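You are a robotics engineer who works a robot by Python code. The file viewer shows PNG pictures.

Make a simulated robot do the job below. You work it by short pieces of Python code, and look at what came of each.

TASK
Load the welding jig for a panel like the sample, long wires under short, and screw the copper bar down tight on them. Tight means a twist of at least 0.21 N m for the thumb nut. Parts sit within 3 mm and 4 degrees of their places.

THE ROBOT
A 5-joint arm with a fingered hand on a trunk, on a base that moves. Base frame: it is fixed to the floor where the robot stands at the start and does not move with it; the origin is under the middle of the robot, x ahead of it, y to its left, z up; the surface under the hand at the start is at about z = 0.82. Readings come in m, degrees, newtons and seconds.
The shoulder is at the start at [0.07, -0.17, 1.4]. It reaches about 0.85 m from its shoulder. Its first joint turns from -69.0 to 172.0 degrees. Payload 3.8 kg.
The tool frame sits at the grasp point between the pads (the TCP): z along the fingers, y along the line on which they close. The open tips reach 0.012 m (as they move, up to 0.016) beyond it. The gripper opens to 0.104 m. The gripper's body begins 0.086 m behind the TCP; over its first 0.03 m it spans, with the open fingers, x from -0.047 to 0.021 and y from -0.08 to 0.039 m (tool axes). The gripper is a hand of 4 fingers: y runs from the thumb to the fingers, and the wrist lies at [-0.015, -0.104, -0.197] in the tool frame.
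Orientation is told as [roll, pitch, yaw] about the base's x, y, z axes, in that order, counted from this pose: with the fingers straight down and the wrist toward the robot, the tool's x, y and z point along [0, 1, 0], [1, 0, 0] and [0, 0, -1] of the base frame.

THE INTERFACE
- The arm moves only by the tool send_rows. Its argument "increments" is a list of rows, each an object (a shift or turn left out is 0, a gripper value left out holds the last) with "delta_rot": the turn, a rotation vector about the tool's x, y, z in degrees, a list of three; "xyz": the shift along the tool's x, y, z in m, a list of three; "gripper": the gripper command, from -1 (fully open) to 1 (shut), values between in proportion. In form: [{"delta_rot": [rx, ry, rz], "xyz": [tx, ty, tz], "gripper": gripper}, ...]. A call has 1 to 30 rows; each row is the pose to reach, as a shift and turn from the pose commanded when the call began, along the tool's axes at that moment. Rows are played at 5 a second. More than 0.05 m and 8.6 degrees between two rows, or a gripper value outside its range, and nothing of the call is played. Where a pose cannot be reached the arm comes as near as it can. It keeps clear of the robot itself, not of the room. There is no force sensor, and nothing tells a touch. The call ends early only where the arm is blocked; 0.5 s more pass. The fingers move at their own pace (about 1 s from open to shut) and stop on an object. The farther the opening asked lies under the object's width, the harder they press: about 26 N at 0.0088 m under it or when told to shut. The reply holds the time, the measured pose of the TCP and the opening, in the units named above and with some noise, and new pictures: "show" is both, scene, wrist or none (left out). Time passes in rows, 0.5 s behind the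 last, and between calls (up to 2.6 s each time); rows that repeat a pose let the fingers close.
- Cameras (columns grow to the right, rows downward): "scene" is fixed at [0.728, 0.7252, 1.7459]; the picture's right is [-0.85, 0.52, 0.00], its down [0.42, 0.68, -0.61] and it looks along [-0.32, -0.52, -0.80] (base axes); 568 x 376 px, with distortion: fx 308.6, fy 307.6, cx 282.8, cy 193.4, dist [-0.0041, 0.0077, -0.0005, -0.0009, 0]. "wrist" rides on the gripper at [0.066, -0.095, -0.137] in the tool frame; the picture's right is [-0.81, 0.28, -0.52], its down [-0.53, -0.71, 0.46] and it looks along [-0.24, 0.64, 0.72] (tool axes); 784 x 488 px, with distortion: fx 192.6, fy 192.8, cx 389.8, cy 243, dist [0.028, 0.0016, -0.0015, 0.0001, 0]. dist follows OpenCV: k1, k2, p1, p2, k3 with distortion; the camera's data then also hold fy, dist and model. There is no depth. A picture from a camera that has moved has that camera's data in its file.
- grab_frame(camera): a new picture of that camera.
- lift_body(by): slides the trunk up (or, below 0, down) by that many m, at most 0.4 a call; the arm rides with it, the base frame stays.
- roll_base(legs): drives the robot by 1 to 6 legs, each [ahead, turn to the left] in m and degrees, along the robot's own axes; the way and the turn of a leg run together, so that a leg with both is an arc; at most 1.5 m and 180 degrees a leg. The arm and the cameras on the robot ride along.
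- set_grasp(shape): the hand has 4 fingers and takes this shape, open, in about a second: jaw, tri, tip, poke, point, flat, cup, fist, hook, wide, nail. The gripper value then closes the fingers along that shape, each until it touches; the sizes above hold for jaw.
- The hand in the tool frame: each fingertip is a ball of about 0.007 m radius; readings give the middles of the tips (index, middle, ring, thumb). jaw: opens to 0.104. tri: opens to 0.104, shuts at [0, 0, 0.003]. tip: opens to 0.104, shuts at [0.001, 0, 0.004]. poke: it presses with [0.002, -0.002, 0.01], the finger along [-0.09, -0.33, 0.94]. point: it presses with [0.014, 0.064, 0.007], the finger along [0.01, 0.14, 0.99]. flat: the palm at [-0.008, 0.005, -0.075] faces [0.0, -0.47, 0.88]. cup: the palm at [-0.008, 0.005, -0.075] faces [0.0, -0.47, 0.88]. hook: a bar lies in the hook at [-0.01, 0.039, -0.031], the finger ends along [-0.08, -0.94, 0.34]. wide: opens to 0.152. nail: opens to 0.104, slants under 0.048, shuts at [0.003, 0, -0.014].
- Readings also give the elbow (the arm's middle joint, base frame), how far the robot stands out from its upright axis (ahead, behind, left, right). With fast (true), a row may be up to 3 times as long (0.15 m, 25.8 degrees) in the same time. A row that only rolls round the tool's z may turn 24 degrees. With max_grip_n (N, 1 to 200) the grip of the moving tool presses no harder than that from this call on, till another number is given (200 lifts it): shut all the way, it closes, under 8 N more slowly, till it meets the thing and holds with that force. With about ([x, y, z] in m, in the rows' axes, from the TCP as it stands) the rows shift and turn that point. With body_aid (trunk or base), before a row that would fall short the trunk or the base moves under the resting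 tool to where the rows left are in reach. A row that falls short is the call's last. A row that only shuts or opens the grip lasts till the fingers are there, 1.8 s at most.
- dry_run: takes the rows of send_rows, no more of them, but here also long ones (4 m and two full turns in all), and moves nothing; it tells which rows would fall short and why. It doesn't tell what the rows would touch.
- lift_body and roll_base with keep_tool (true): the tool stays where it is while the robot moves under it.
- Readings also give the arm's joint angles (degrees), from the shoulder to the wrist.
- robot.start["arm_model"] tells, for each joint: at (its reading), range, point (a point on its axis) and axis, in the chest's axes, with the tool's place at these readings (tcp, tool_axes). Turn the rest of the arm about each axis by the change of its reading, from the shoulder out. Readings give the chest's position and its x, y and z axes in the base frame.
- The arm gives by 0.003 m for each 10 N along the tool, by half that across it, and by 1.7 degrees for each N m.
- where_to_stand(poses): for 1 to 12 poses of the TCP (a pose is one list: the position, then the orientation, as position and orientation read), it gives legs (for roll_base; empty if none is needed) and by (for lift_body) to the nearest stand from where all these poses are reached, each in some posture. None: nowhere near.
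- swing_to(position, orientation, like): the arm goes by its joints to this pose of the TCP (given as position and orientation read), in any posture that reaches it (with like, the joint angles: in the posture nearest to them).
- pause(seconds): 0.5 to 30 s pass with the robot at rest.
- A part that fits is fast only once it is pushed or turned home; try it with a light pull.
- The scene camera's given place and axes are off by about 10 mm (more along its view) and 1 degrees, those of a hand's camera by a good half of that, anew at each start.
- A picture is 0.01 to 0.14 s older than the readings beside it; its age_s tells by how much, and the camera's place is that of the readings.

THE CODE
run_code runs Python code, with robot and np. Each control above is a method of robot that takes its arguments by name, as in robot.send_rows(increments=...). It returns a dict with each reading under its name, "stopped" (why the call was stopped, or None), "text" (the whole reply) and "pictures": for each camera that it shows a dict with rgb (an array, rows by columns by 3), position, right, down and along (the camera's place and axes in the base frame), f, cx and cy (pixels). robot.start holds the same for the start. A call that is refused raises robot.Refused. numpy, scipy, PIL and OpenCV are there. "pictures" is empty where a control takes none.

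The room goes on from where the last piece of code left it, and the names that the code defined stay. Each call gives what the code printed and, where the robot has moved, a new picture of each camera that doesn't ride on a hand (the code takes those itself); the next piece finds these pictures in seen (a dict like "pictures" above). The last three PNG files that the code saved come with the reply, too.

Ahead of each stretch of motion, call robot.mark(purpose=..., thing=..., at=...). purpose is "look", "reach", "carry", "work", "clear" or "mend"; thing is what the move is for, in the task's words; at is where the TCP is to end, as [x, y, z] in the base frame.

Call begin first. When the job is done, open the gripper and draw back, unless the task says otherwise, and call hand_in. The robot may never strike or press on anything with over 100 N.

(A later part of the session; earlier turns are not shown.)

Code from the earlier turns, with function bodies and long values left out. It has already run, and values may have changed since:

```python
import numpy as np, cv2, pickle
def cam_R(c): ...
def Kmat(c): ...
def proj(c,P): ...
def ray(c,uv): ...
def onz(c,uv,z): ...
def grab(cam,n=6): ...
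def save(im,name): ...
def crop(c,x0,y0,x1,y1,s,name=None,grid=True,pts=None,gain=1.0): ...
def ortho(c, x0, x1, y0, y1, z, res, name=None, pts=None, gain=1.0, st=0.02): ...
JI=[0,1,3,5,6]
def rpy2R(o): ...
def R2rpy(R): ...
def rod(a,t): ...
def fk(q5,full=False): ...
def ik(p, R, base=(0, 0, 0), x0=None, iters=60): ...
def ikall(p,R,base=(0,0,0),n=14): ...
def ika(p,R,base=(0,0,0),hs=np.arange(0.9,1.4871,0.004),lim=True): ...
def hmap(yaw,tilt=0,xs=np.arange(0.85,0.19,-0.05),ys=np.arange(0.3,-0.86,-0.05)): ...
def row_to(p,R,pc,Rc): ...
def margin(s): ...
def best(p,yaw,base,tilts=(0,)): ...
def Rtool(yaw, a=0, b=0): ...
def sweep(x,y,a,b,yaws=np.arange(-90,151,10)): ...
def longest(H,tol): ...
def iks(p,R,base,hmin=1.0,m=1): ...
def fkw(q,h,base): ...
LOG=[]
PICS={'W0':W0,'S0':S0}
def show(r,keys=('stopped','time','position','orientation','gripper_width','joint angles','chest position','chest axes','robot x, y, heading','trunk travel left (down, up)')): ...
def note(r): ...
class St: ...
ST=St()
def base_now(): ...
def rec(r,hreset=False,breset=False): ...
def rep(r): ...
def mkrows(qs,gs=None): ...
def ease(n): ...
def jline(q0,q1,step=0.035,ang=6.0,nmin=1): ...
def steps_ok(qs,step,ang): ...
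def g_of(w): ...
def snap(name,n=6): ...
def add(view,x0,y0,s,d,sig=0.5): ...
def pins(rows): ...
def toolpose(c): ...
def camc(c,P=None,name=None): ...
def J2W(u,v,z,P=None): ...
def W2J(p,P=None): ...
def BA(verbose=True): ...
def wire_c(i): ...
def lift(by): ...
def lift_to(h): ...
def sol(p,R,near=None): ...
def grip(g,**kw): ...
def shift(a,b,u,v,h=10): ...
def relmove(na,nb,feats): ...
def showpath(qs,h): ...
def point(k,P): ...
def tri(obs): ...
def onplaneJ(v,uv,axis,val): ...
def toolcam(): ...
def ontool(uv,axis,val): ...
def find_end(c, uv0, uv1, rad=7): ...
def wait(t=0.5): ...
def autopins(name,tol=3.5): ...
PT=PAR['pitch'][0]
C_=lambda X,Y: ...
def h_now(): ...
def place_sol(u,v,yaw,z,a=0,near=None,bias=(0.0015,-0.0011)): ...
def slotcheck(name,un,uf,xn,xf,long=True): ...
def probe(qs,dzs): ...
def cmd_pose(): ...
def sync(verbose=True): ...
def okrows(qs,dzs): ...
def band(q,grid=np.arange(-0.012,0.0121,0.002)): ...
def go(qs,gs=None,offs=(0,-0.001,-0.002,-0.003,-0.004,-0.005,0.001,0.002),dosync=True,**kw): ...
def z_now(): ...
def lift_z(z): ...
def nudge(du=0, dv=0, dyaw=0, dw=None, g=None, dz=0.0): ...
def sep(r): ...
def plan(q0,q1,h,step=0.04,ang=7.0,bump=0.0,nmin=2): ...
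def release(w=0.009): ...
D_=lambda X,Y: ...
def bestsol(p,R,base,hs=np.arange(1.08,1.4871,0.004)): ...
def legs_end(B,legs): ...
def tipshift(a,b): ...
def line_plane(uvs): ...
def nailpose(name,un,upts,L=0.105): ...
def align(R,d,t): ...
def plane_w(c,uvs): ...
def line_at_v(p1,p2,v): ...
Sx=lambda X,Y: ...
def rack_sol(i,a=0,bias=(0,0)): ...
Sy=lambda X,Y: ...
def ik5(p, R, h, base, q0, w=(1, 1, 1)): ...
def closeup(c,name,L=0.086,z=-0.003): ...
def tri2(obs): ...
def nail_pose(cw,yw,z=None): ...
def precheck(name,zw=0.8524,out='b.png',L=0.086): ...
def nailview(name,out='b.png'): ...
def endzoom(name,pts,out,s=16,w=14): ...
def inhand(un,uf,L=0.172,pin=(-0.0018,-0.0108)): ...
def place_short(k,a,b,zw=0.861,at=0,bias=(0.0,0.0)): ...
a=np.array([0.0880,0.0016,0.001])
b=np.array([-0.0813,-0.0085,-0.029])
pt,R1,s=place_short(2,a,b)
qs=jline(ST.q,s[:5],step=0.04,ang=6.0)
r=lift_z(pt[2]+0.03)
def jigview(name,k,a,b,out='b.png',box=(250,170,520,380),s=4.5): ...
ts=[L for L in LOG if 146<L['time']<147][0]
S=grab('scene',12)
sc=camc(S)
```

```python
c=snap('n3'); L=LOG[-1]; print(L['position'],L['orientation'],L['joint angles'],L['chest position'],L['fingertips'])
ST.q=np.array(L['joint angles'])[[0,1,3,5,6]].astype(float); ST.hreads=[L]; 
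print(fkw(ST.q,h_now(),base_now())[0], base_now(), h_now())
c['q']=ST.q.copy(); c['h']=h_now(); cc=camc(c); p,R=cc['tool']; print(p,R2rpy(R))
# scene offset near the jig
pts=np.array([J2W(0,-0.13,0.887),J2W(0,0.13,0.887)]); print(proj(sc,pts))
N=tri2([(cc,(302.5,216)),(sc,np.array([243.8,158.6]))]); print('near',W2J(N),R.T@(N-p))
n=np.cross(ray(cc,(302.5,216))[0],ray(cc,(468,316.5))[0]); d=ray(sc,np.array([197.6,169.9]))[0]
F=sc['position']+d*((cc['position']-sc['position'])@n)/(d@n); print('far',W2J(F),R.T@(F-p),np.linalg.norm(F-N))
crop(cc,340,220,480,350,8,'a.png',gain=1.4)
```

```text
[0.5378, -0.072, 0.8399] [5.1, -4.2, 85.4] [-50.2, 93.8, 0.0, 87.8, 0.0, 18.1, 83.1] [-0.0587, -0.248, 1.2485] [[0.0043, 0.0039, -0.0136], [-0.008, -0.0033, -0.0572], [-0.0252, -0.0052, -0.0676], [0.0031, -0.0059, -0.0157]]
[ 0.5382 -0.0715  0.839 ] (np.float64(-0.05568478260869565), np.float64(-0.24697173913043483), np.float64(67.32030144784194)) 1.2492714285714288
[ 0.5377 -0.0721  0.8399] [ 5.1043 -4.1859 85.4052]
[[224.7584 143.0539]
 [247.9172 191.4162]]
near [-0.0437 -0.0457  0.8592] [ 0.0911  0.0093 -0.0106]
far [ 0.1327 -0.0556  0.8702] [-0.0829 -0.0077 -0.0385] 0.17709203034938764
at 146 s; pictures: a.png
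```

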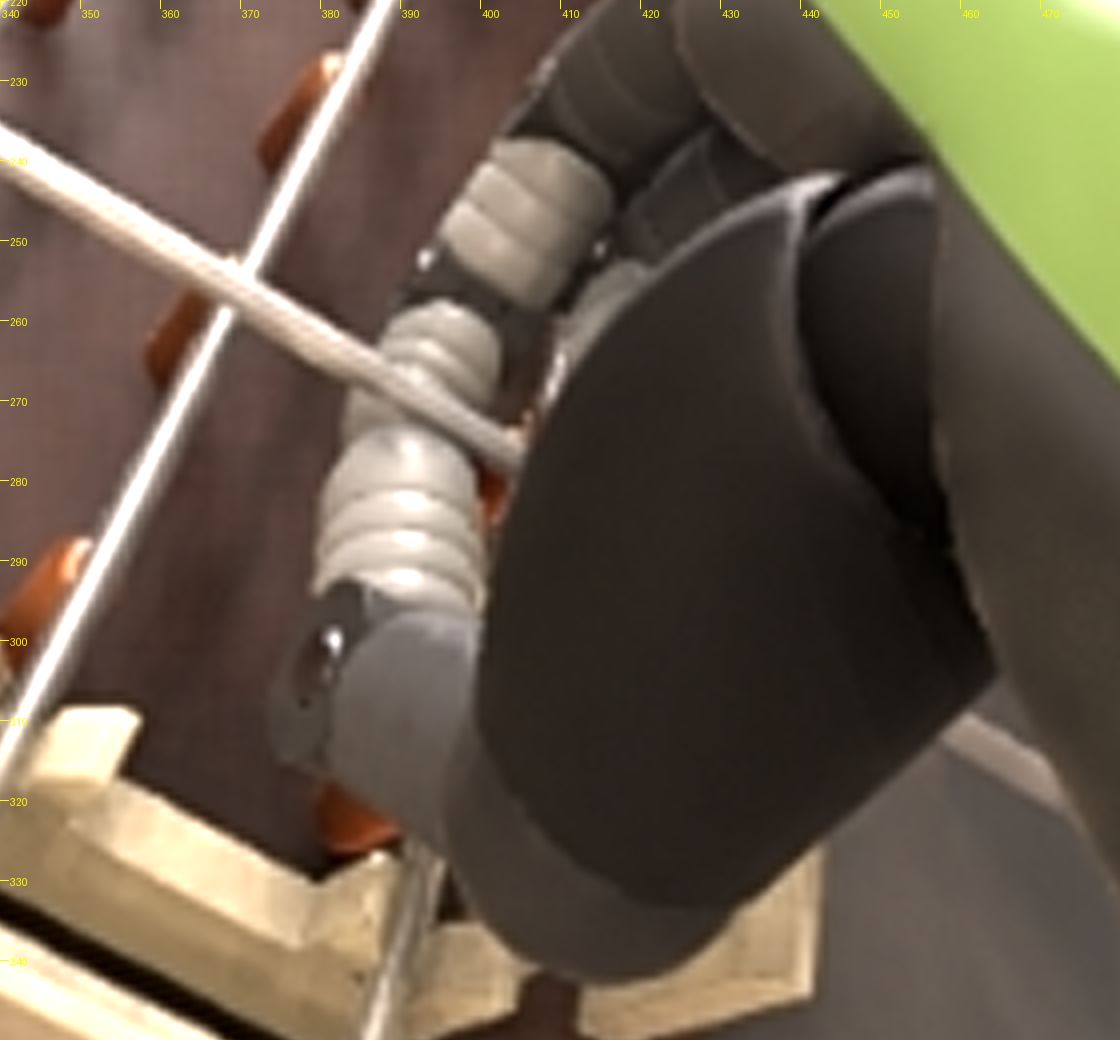

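```python
for u,z in ((-0.019,0.861),(0.045,0.865),(0.09,0.868)):
    # point of the wrist plane at this u and z
    p0=J2W(u,0,z); ev=J2W(0,1,0)-J2W(0,0,0); v=-((p0-cc['position'])@n)/(ev@n); print(u,round(v,4),R.T@(J2W(u,v,z)-p))
robot.mark(purpose='mend',thing='short wire 1',at=[0.538,-0.072,0.853])
r=lift(0.003); print(r['text'][-200:], r['fingertips'])
c=snap('n4'); crop(camc(c),280,190,490,360,5,'a.png',gain=1.3)
```

```text
-0.019 -0.0474 [ 0.0668  0.0066 -0.0148]
0.045 -0.051 [ 0.0037  0.0005 -0.0249]
0.09 -0.0536 [-0.0407 -0.0039 -0.0322]
t 147.1 stop None pos [0.5381, -0.0739, 0.84] ori [5.7, -3.7, 85.5] w 0.0 h 1.2531
   meas-cmd mm [-0.1 -2.4 -2.2] deg [-0.33  0.46  0.15] dq [-0.4  0.3 -0.3  0.5  0.5]
 [-0.0537, -0.2454, 67.2]
stands out: [0.434, 0.272, 0.309, 0.598]
chest position: [-0.056, -0.2467, 1.2531]
chest axes: [[0.3852, 0.9229, 0.0002], [-0.9229, 0.3852, -0.0001], [-0.0001, -0.0002, 1.0]] [[0.0042, 0.0026, -0.0142], [-0.008, -0.0033, -0.0572], [-0.0257, -0.0051, -0.064], [0.0031, -0.0059, -0.0157]]
at 147 s; pictures: scene, a.png
```

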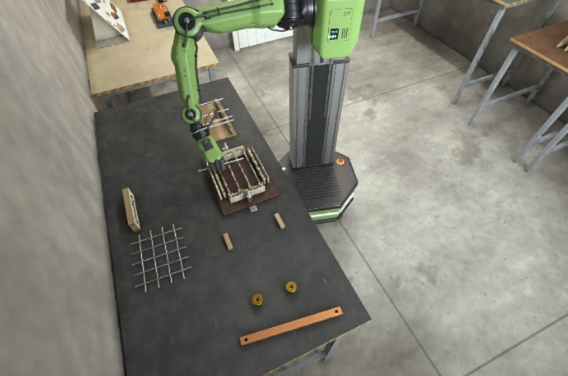

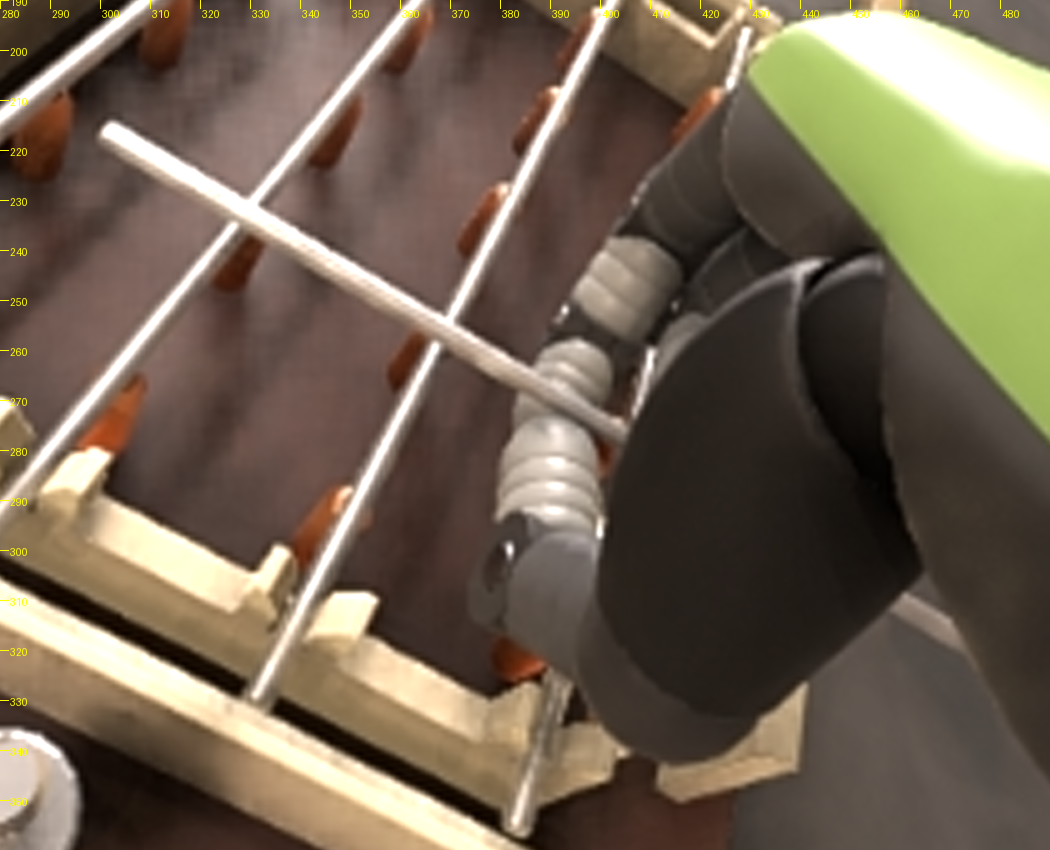

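```python
r=lift(0.004)
r=grip(g_of(0.009))
c=snap('n5'); crop(camc(c),280,190,490,360,5,'a.png',gain=1.3)
```

```text
t 147.6 stop None pos [0.5373, -0.0739, 0.8442] ori [5.9, -3.6, 85.4] w 0.0 h 1.2554
   meas-cmd mm [-0.9 -2.4 -1.8] deg [-0.42  0.67  0.07] dq [-0.5  0.3 -0.4  0.7  0.5]
t 148.9 stop None pos [0.5382, -0.0738, 0.8448] ori [5.9, -3.5, 85.4] w 0.0091 h 1.2558
   meas-cmd mm [-0.  -2.3 -1.1] deg [-0.52  0.68  0.07] dq [-0.5  0.5 -0.4  0.8  0.7]
   tips [[0.0026, 0.0116, -0.0132], [-0.0084, -0.0037, -0.0474], [-0.0253, -0.0073, -0.0553], [0.0024, -0.0119, -0.0155]]
at 149 s; pictures: scene, a.png
```

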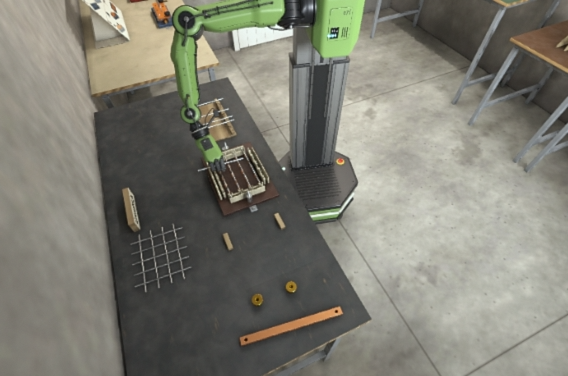

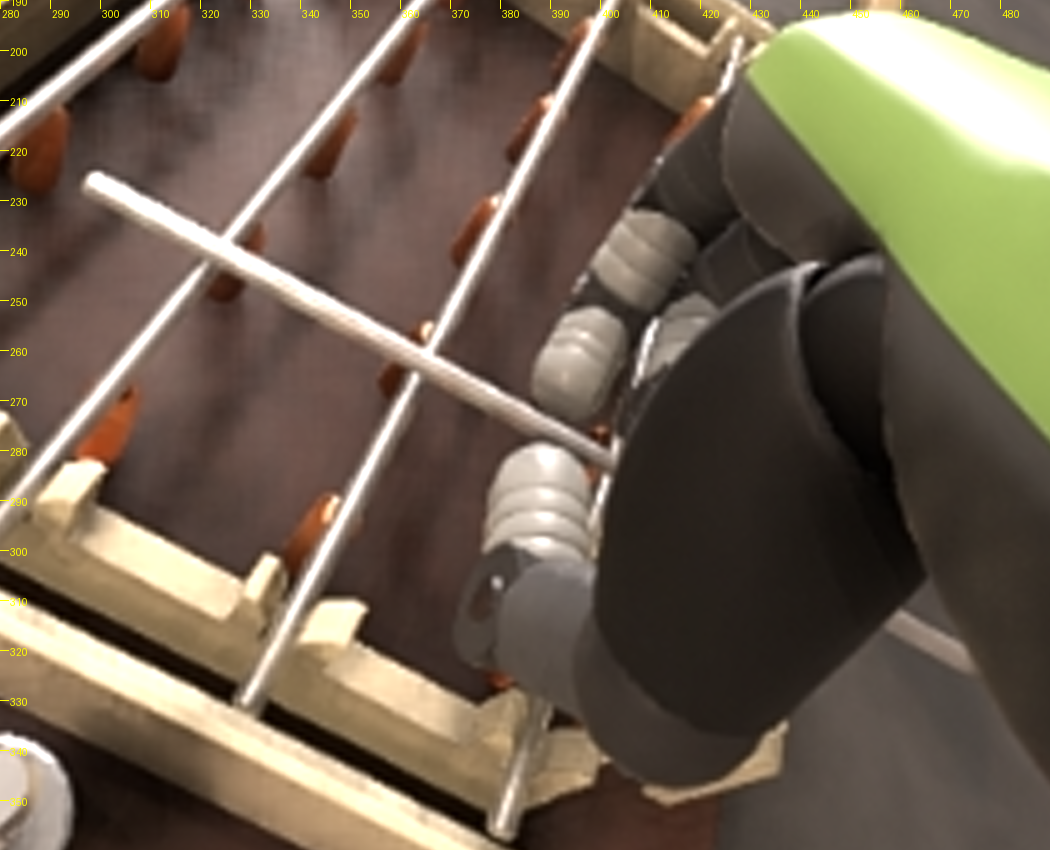

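```python
cc=camc(PICS['n5']); p,R=cc['tool']
S=grab('scene',16); PICS['S11']=S; sc=camc(S)
crop(sc,190,135,260,200,16,'a.png',gain=1.1,pts=proj(sc,np.array([J2W(0,-0.13,0.887),J2W(0,0.13,0.887)])))
n=np.cross(ray(cc,(297.5,226.5))[0],ray(cc,(470,321.7))[0])
for u,z in ((-0.019,0.861),(0.045,0.865),(0.09,0.868)):
    p0=J2W(u,0,z); v=-((p0-cc['position'])@n)/(ev@n); print(u,round(v,4),R.T@(J2W(u,v,z)-p))
print(W2J(onz(cc,(297.5,226.5),0.8595)[0]))
# heights of known things in this picture: ends of the long wires
for uv,u in (((328.8,331),0.5*PT),((379.5,356),1.5*PT)):
    for z in (0.855,0.857,0.859): print(u,z,W2J(onz(cc,uv,z)[0]))
print(W2J(p))
```

```text
-0.019 -0.054 [ 0.0672  0.0003 -0.0095]
0.045 -0.055 [ 0.004  -0.0033 -0.0203]
0.09 -0.0558 [-0.0403 -0.006  -0.028 ]
[-0.0405 -0.0536  0.8595]
0.01908379463623873 0.855 [ 0.0199 -0.1087  0.855 ]
0.01908379463623873 0.857 [ 0.0197 -0.1092  0.857 ]
0.01908379463623873 0.859 [ 0.0195 -0.1098  0.859 ]
0.05725138390871619 0.855 [ 0.0583 -0.1081  0.855 ]
0.05725138390871619 0.857 [ 0.0576 -0.1087  0.857 ]
0.05725138390871619 0.859 [ 0.0568 -0.1092  0.859 ]
[ 0.0467 -0.0504  0.8447]
at 149 s; pictures: a.png
```

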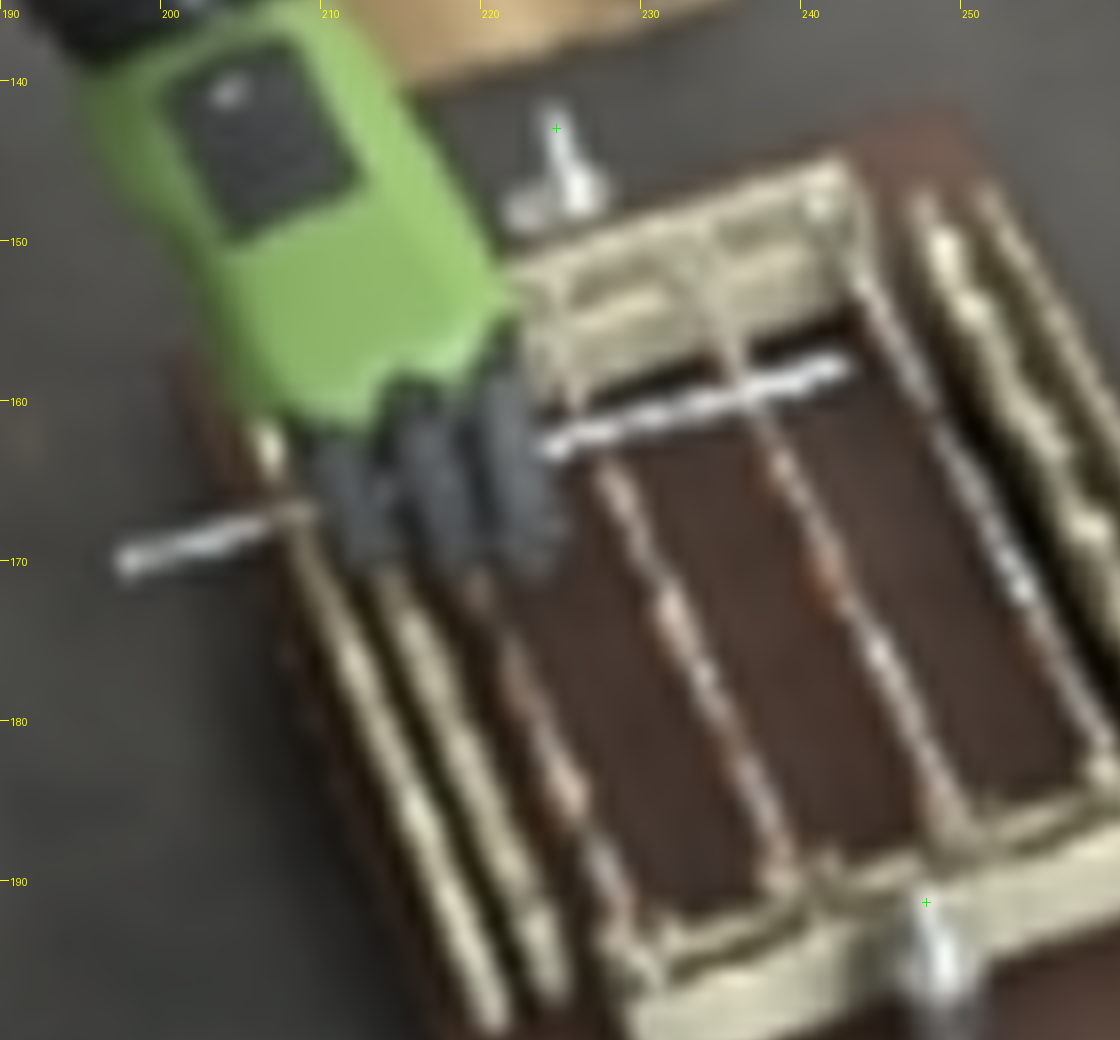

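```python
r=lift(0.0062)
cc=nailview('n6','a.png'); p,R=cc['tool']; print(R.T@(J2W(0.0455,-0.055,0.865)-p))
r=grip(1,max_grip_n=5)
cc=nailview('n7','b.png')
```

```text
t 149.6 stop None pos [0.537, -0.0725, 0.8511] ori [5.9, -3.5, 85.3] w 0.011 h 1.2624
   meas-cmd mm [-1.2 -1.  -1. ] deg [-0.51  0.68 -0.03] dq [-0.5  0.5 -0.3  0.8  0.7]
[ 0.0023 -0.0039 -0.0143]
t 150.9 stop None pos [0.5371, -0.0728, 0.8508] ori [5.9, -3.6, 85.4] w 0.0003 h 1.2623
   meas-cmd mm [-1.1 -1.2 -1.3] deg [-0.42  0.67  0.07] dq [-0.5  0.3 -0.4  0.8  0.6]
   tips [[0.0051, 0.0036, -0.0138], [-0.008, -0.0038, -0.0515], [-0.0252, -0.0073, -0.06], [0.003, -0.0088, -0.0156]]
at 151 s; pictures: scene, a.png, b.png
```

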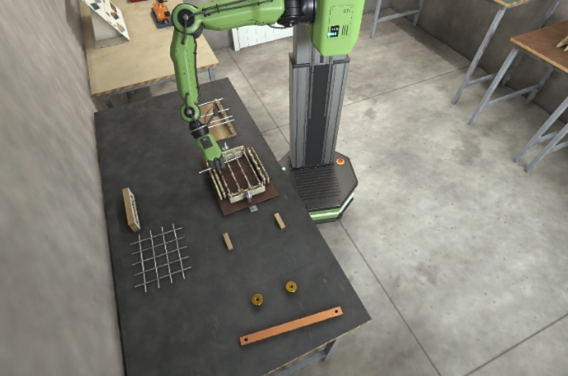

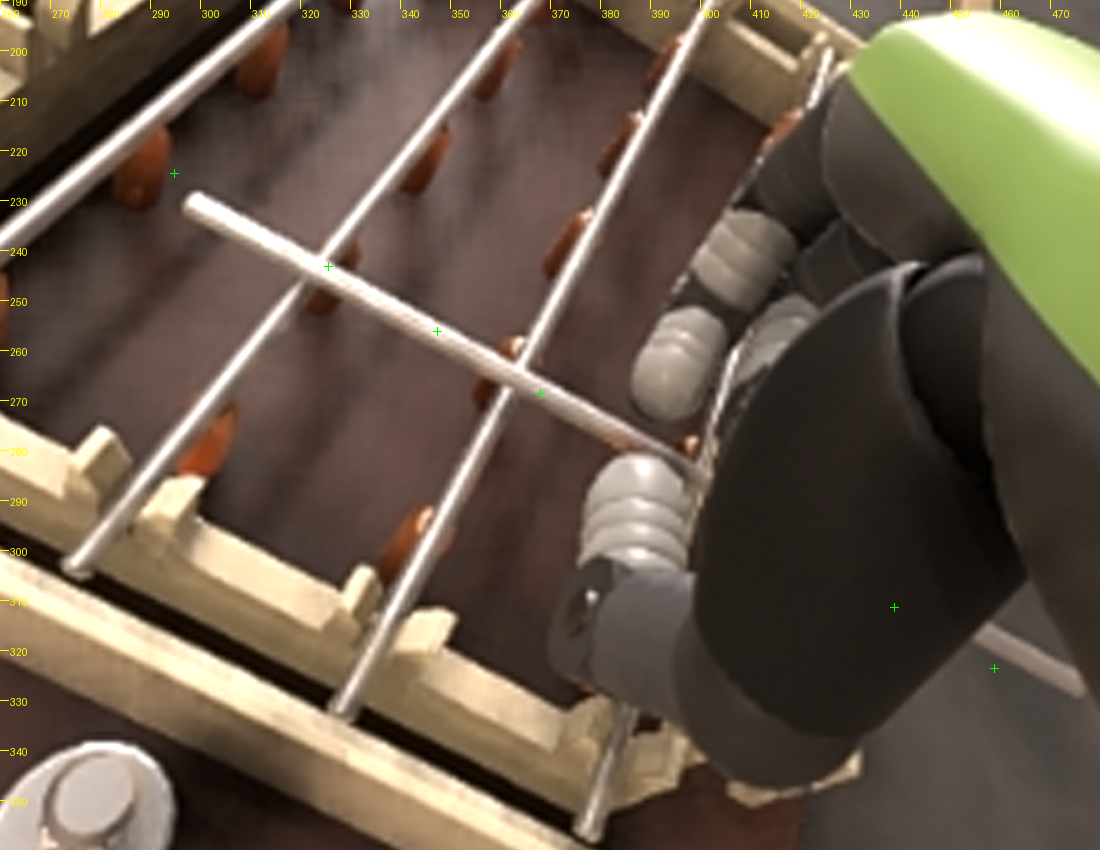

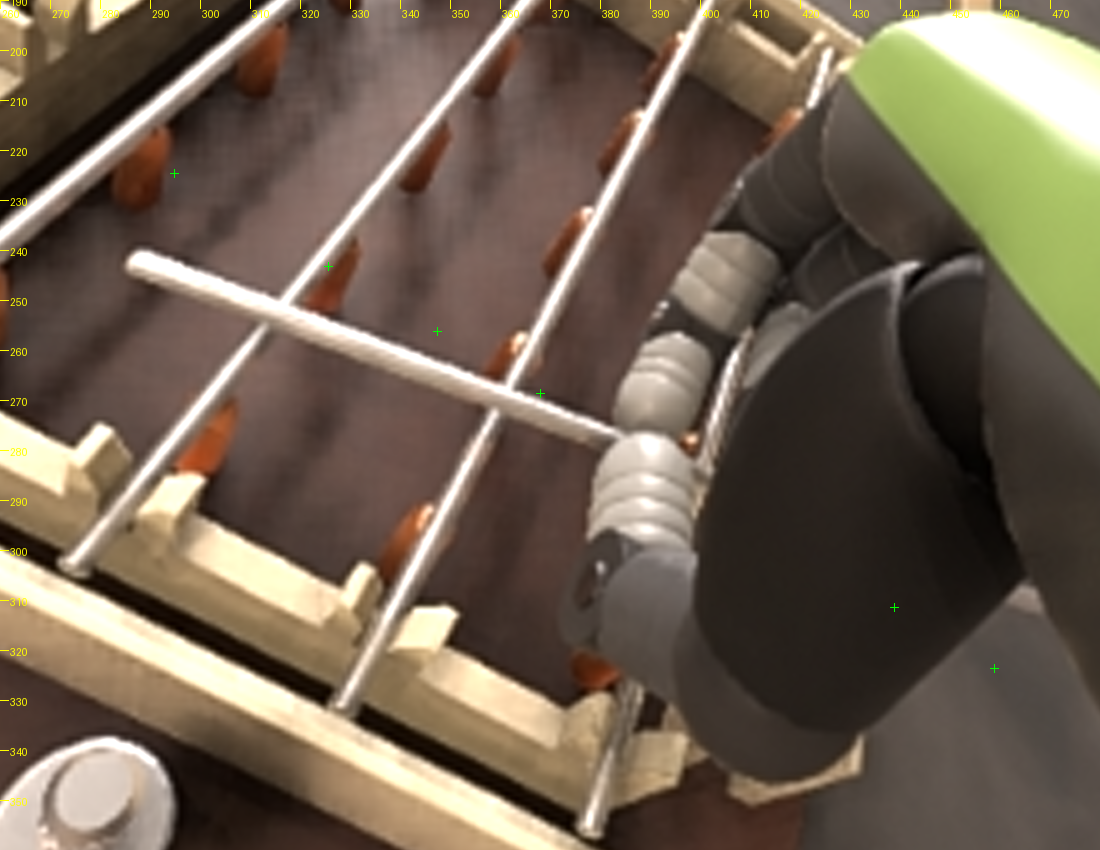

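```python
robot.mark(purpose='mend',thing='short wire 1',at=[0.537,-0.073,0.871])
r=lift(0.02); print(r['fingertips'])
cc=nailview('n8','b.png')
S=grab('scene',16); PICS['S12']=S; sc=camc(S)
crop(sc,190,135,260,200,16,'a.png',gain=1.1)
```

```text
t 151.9 stop None pos [0.537, -0.0744, 0.8713] ori [6.0, -3.6, 85.4] w 0.0001 h 1.2833
   meas-cmd mm [-1.2 -2.8 -0.9] deg [-0.41  0.77  0.07] dq [-0.5  0.3 -0.3  0.7  0.5]
[[0.0032, 0.0048, -0.0133], [-0.0079, -0.0032, -0.0567], [-0.0248, -0.005, -0.0637], [0.0026, -0.0092, -0.015]]
at 152 s; pictures: scene, b.png, a.png
```

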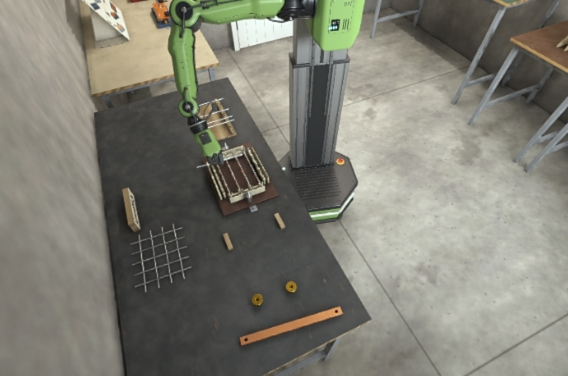

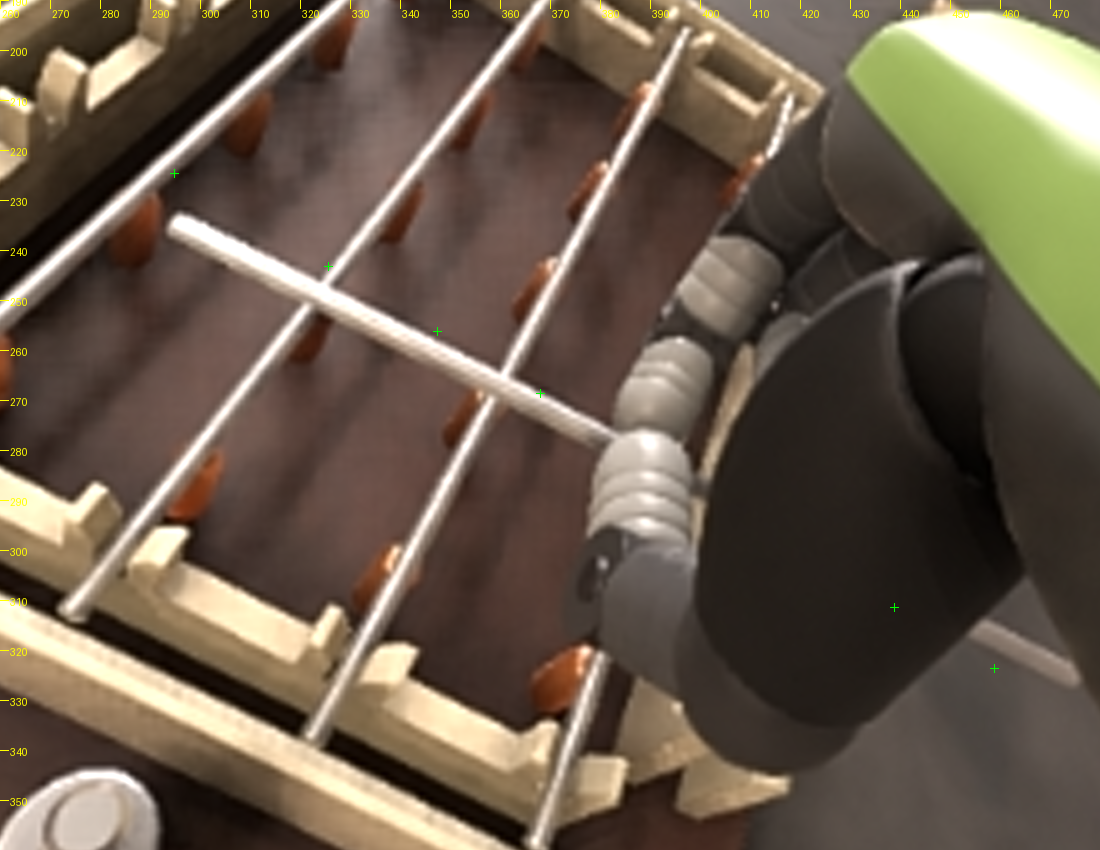

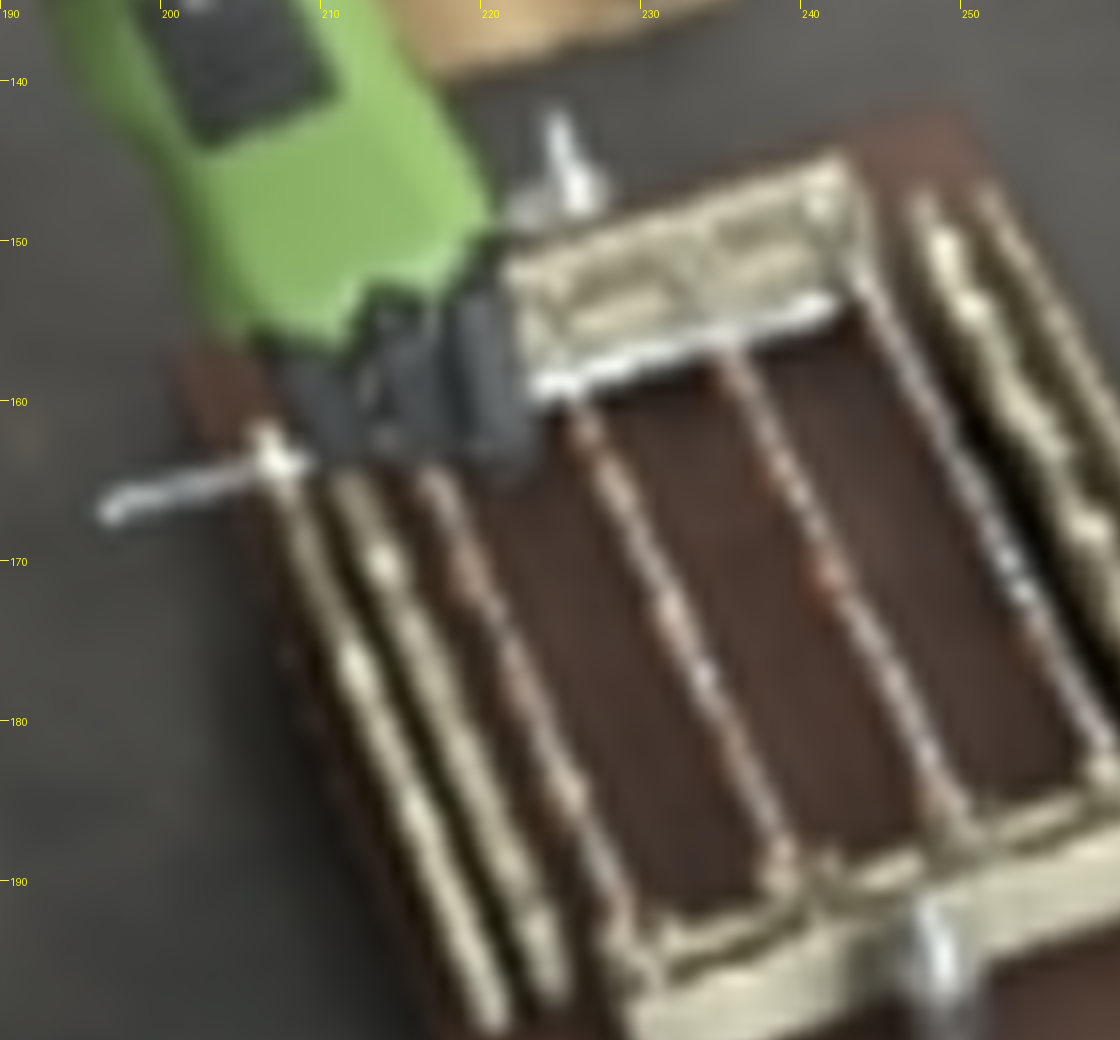

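```python
cc=camc(PICS['n8']); p,R=cc['tool']; offj=np.array([0.1,0.6])
def wire_tri(cc,sc,un,umid,sn,sf,off,L=0.172):
    p,R=cc['tool']
    N=tri2([(cc,un),(sc,np.array(sn)+off)])
    n=np.cross(ray(cc,un)[0],ray(cc,umid)[0]); d=ray(sc,np.array(sf)+off)[0]
    F=sc['position']+d*((cc['position']-sc['position'])@n)/(d@n)
    a,b=R.T@(N-p),R.T@(F-p); print('len',np.linalg.norm(F-N),'near',a,'far',b,'mid',(a+b)/2,'yaw,pitch',np.degrees(np.arcsin((a-b)/np.linalg.norm(a-b)))[1:]); print('  jig',W2J(N),W2J(F)); return a,b
a,b=wire_tri(cc,sc,(294.3,234.8),(470,323),(242.0,153.5),(196.4,167.0),offj)
a2,b2=inhand((294.3,234.8),(478,327))
print(ST.q, np.array(LOG[-1]['joint angles'])[JI])
```

```text
len 0.17686865375088157 near [ 0.089  -0.0002  0.0048] far [-0.0852 -0.0035 -0.0258] mid [ 0.0019 -0.0018 -0.0105] yaw,pitch [1.0494 9.9531]
  jig [-0.0429 -0.0557  0.8755] [ 0.1336 -0.0519  0.8876]
near [0.0884 0.0012 0.0074] far [-0.0799 -0.0089 -0.0346] mid [ 0.0042 -0.0039 -0.0136] pitch 14.1 yaw 3.4 [ 2.5 -2.1 -3.   0.4  2.5]
[-50.2  93.8  87.8  18.1  83.1] [-50.7  94.1  87.5  18.8  83.6]
at 152 s; pictures: none, as the robot has not moved
```

```python
a=np.array([0.0888,-0.0002,0.0040]); b=a+0.172*np.array([-0.9848,-0.0183,-0.1728])
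ST.q=np.array(LOG[-1]['joint angles'])[JI].astype(float)
sync()
for k in (-1,-2,0):
    pt,R1,s=place_short(k,a,b); print(k,pt,R2rpy(R1),s)
pt,R1,s=place_short(-1,a,b)
qs=jline(ST.q,s[:5],step=0.015,ang=3,nmin=4)
for q in qs: pp,RR=fkw(q,h_now(),base_now()); print(W2J(pp+RR@a),W2J(pp+RR@b))
import re,time
t0=time.time()
for dz in np.arange(-0.008,0.0081,0.002):
    rows=[row_to(fk(q)[0]+[0,0,dz],fk(q)[1],ST.p,ST.R) for q in qs]
    d=robot.dry_run(increments=rows); print(round(dz,3),d['text'][:260].replace('\n',' | '))
print(time.time()-t0, d.keys())
```

```text
sync mm [ 0.7  0.3 -0.5] [-0.09  0.05 -0.07]
-1 [ 0.4955 -0.0535  0.8496] [ 9.9505 -0.0913 83.8793] [-52.6153  99.1328  94.6979  13.2548  91.8971   1.2575]
-2 [ 0.4907 -0.0913  0.8496] [ 9.9505 -0.0913 83.8793] [-54.5647  93.1121  93.4226  14.3216  85.5724   1.2859]
0 [ 0.5003 -0.0156  0.8496] [ 9.9505 -0.0913 83.8793] [-50.4575 105.5521  95.0997  13.3153  98.6531   1.2248]
[-0.0513 -0.052   0.8784] [ 0.1204 -0.0487  0.8879]
[-0.064  -0.0463  0.8814] [ 0.1079 -0.0442  0.8873]
[-0.077  -0.0413  0.8842] [ 0.095  -0.0404  0.8866]
[-0.086  -0.0382  0.886 ] [ 0.086  -0.0382  0.886 ]
-0.008 would fall short: row 1, 2, 3, 4 (row 1: the arm can't take that pose from this posture; short by 0.009 m and 1.0 degrees; no clear posture reaches the last pose from here; it does with the tool turned by [-15.0, 2.0, 3.0] degrees about the base axes; with bod
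-0.006 would fall short: row 1, 2, 3, 4 (row 1: the arm can't take that pose from this posture; short by 0.007 m and 1.0 degrees; no clear posture reaches the last pose from here; with body_aid the robot looks for a place from which the rows are in reach) | fingertips 
-0.004 would fall short: row 3 (row 3: the arm can't take that pose from this posture; short by 0.008 m and 1.0 degrees; no clear posture reaches the last pose from here; with body_aid the robot looks for a place from which the rows are in reach) | fingertips at the la
-0.002 every row is in reach | fingertips at the last pose, as now bent (base frame): [[0.494, -0.048, 0.886], [0.513, -0.058, 0.927], [0.531, -0.062, 0.931], [0.494, -0.062, 0.888]]
0.0 every row is in reach | fingertips at the last pose, as now bent (base frame): [[0.494, -0.048, 0.888], [0.513, -0.058, 0.929], [0.531, -0.062, 0.933], [0.494, -0.062, 0.89]]
0.002 every row is in reach | fingertips at the last pose, as now bent (base frame): [[0.494, -0.048, 0.89], [0.513, -0.058, 0.931], [0.531, -0.062, 0.935], [0.494, -0.062, 0.892]]
0.004 would fall short: row 1, 2, 3, 4 (row 1: the arm can't take that pose from this posture; short by 0.008 m and 1.0 degrees; no clear posture reaches the last pose from here; with body_aid the robot looks for a place from which the rows are in reach) | fingertips 
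0.006 would fall short: row 1, 2, 3, 4 (row 1: the arm can't take that pose from this posture; short by 0.01 m and 1.0 degrees; no clear posture reaches the last pose from here; with body_aid the robot looks for a place from which the rows are in reach) | fingertips a
0.008 would fall short: row 1, 2, 3, 4 (row 1: the arm can't take that pose from this posture; short by 0.012 m and 1.0 degrees; no clear posture reaches the last pose from here; with body_aid the robot looks for a place from which the rows are in reach) | fingertips 
2.9406044483184814 dict_keys(['stopped', 'text', 'would fall short', 'fingertips at the last pose, as now bent (base frame)', 'pictures'])
at 152 s; pictures: scene
```

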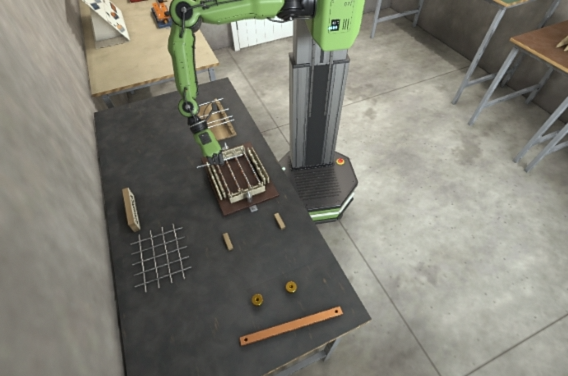

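```python
def badrows(d,n):
    if 'every row is in reach' in d['text']: return set()
    m=re.search(r'would fall short: row ([0-9, ]+)',d['text']); 
    return set(int(x)-1 for x in m.group(1).replace(',',' ').split()) if m else set(range(n))
def band(qs,dzs=np.arange(-0.006,0.0061,0.001)):
    F=[fk(q) for q in qs]; OK=np.zeros((len(dzs),len(qs)),bool)
    for i,dz in enumerate(dzs):
        bad=badrows(robot.dry_run(increments=[row_to(p+[0,0,dz],R,ST.p,ST.R) for p,R in F]),len(qs))
        OK[i]=[k not in bad for k in range(len(qs))]
    return dzs,OK
def go(qs,gs=None,dosync=True,verbose=False,**kw):
    if dosync: sync(False)
    dzs,OK=band(qs)
    if not OK.any(0).all(): raise RuntimeError('no band for rows %s'%np.where(~OK.any(0))[0])
    mid=np.array([dzs[OK[:,k]].mean() for k in range(len(qs))]); wid=OK.sum(0)
    if verbose: print('   mid',np.round(mid*1000,1),'wid',wid)
    ms=np.convolve(np.r_[mid[0],mid,mid[-1]],[.25,.5,.25],'valid')
    rows=[]
    for k,q in enumerate(qs):
        p,R=fk(q); row=row_to(p+[0,0,ms[k]],R,ST.p,ST.R)
        if gs is not None and gs[k] is not None: row['gripper']=float(gs[k])
        rows.append(row)
    d=robot.dry_run(increments=rows)
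    if badrows(d,len(qs)): raise RuntimeError(d['text'])
    r=robot.send_rows(increments=rows,**kw); rec(r)
    if 'out of reach' in r['text'] or r['stopped']:
        ST.q=np.array(r['joint angles'])[JI].astype(float); sync(); rep(r)
        raise RuntimeError('FELL SHORT/STOPPED: '+str(r['stopped'])+' '+' '.join(l for l in r['text'].split('\n') if 'out of reach' in l))
    ST.q=np.array(qs[-1]).copy(); ST.p,ST.R=fk(ST.q); ST.p=ST.p+[0,0,ms[-1]]; print('   dz',round(ms[-1],4),'min band',wid.min()); rep(r); return r
def lift(by):
    r=robot.lift_body(by=float(by)); rec(r,hreset=True); rep(r)
    if r['stopped']: raise RuntimeError('LIFT STOPPED '+r['stopped'])
    return r
def lift_z(z,xy=None,tol=0.006):
    L=LOG[-1]; zc=ST.p[2]+h_now()
    assert abs(zc-L['position'][2])<0.005,('commanded and measured height differ',zc,L['position'])
    if xy is not None: assert np.linalg.norm(np.array(L['position'][:2])-np.array(xy[:2]))<tol,('not over the place',L['position'],xy)
    return lift(z-z_now())
robot.mark(purpose='carry',thing='short wire 1',at=list(map(float,pt)))
r=go(qs,verbose=True); print(r['fingertips'])
cc=jigview('n9',-1,a,b)
S=grab('scene',16); PICS['S13']=S; sc=camc(S); p,R=cc['tool']
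crop(sc,200,135,270,200,16,'a.png',gain=1.1,pts=proj(sc,np.array([p+R@a,p+R@b]))-offj)
```

```text
mid [-1.5 -1.   0.  -1. ] wid [8 7 7 7]
   dz -0.0008 min band 7
t 153.0 stop None pos [0.4947, -0.0547, 0.8735] ori [10.0, 0.2, 83.7] w 0.0001 h 1.2833
   meas-cmd mm [-0.8 -1.3 -1.2] deg [-0.28  0.08 -0.18] dq [-0.08  0.07  0.   -0.15  0.1 ]
[[0.0048, 0.0039, -0.0131], [-0.0079, -0.0032, -0.0567], [-0.0248, -0.005, -0.0637], [0.0026, -0.0092, -0.015]]
tcp [ 0.002  -0.0374  0.8732] ends [-0.0861 -0.039   0.8847] [ 0.0859 -0.0395  0.8846] slot v -0.03816758927247746
at 153 s; pictures: scene, b.png, a.png
```

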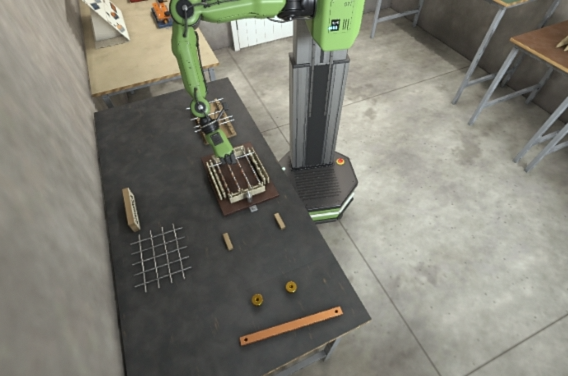

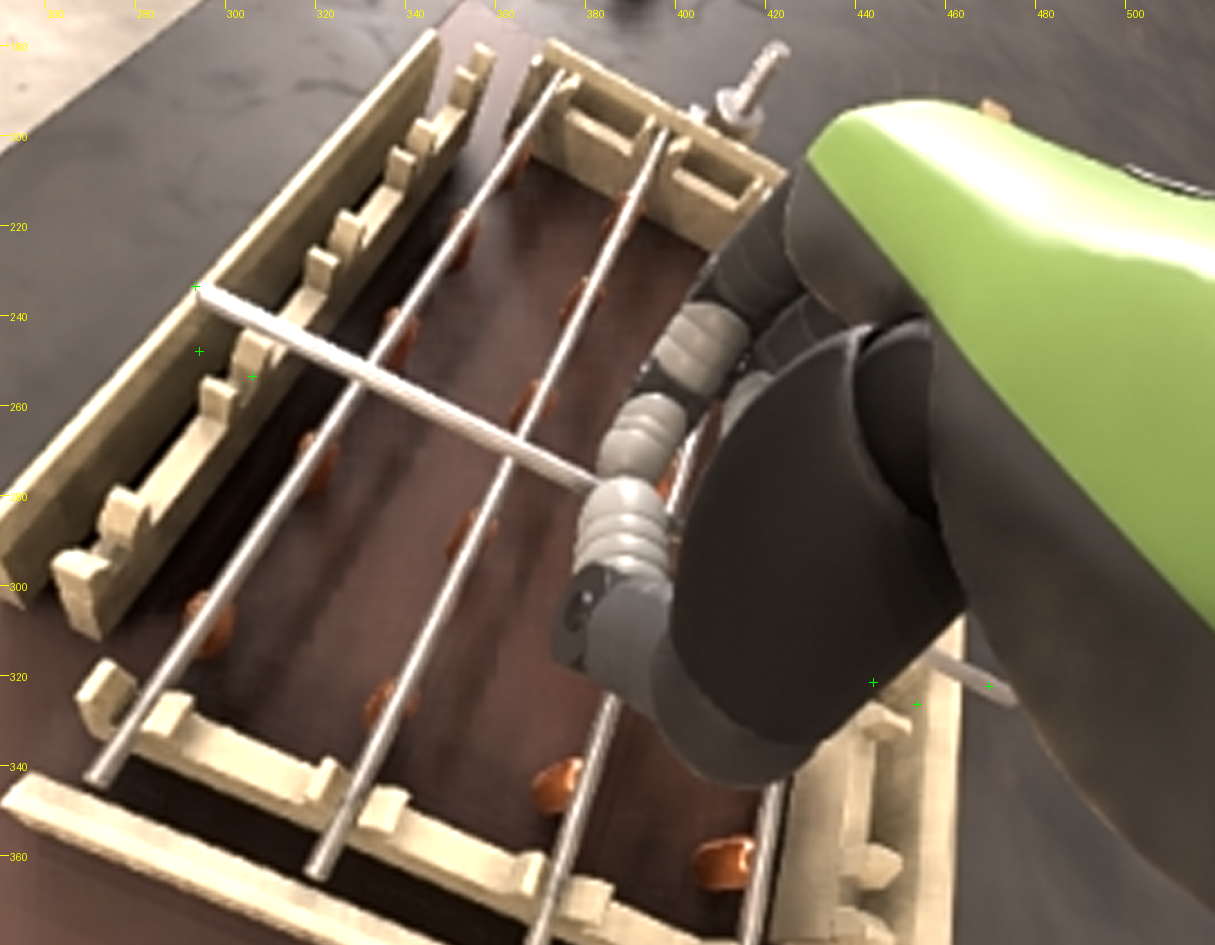

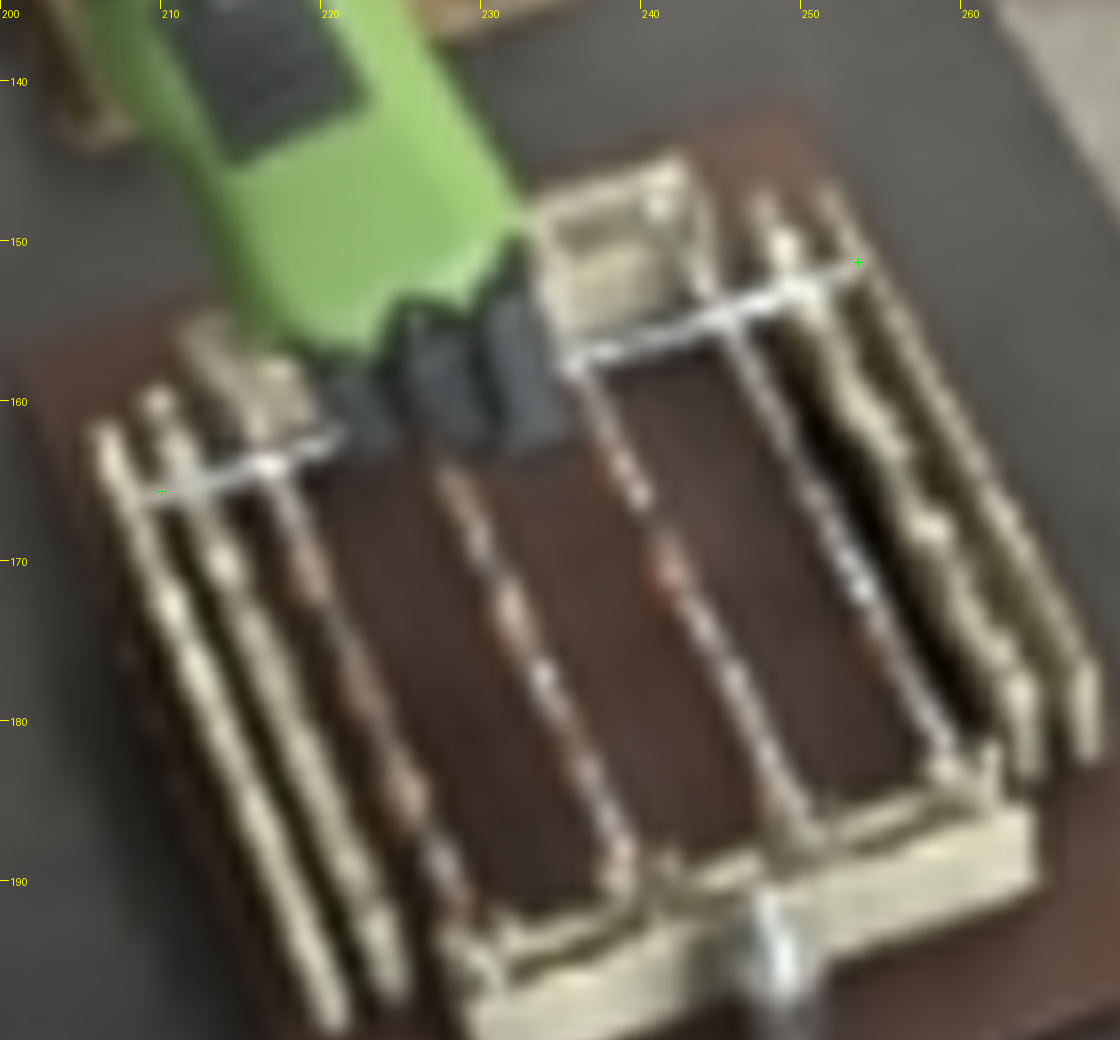

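```python
OBS={'3n':{'m8':(262.3,312.8),'m10':(262.2,261.8),'m12':(258.5,281.0),'m3':(272.7,250.8)},
'3f':{'m8':(463.2,332.3),'m10':(457.0,364.0),'m12':(426.4,363.5),'m3':(429.5,389.2)},
'4n':{'m8':(243.3,366.3),'m10':(226.6,298.6),'m12':(230.3,313.0),'m3':(237.3,273.8)},
'4f':{'m8':(469.5,365),'m10':(455.2,404.2),'m12':(421.8,397.2),'m3':(418.4,429.0)}}
X={}
for k,o in OBS.items():
    X[k]=tri2([(camc(PICS[v]),uv) for v,uv in o.items()]); print(k,X[k],[np.round(proj(camc(PICS[v]),X[k][None])[0]-uv,1).tolist() for v,uv in o.items()])
print(np.linalg.norm(X['3n']-X['3f']),np.linalg.norm(X['4n']-X['4f']))
cc=camc(PICS['n9']); p,R=cc['tool']
crop(cc,440,295,490,345,20,'a.png',gain=1.3)
crop(cc,275,220,335,280,17,'b.png',gain=1.0,pts=proj(cc,np.array([J2W(u,-PT+dv,z) for u,dv,z in ((-0.0745,0,0.857),(-0.0745,0.0065,0.868),(-0.0745,-0.0065,0.868),(-0.088,0,0.866),(-0.088,0.02,0.866))])))
```

```text
3n [ 0.3753 -0.296   0.8455] [[0.3, -0.1], [-0.3, 0.2], [0.5, -0.4], [-0.5, 0.1]]
3f [ 0.5477 -0.3184  0.8501] [[-0.1, 0.6], [-0.2, -0.6], [0.3, 0.0], [0.2, -0.0]]
4n [ 0.3717 -0.3231  0.8464] [[-0.0, 0.1], [0.2, 0.3], [0.2, -0.4], [-0.4, 0.0]]
4f [ 0.5441 -0.3452  0.8501] [[-0.2, 0.7], [0.0, -0.9], [0.4, -0.1], [-0.2, 0.2]]
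0.1739206454524331 0.1738243365810753
at 153 s; pictures: a.png, b.png
```

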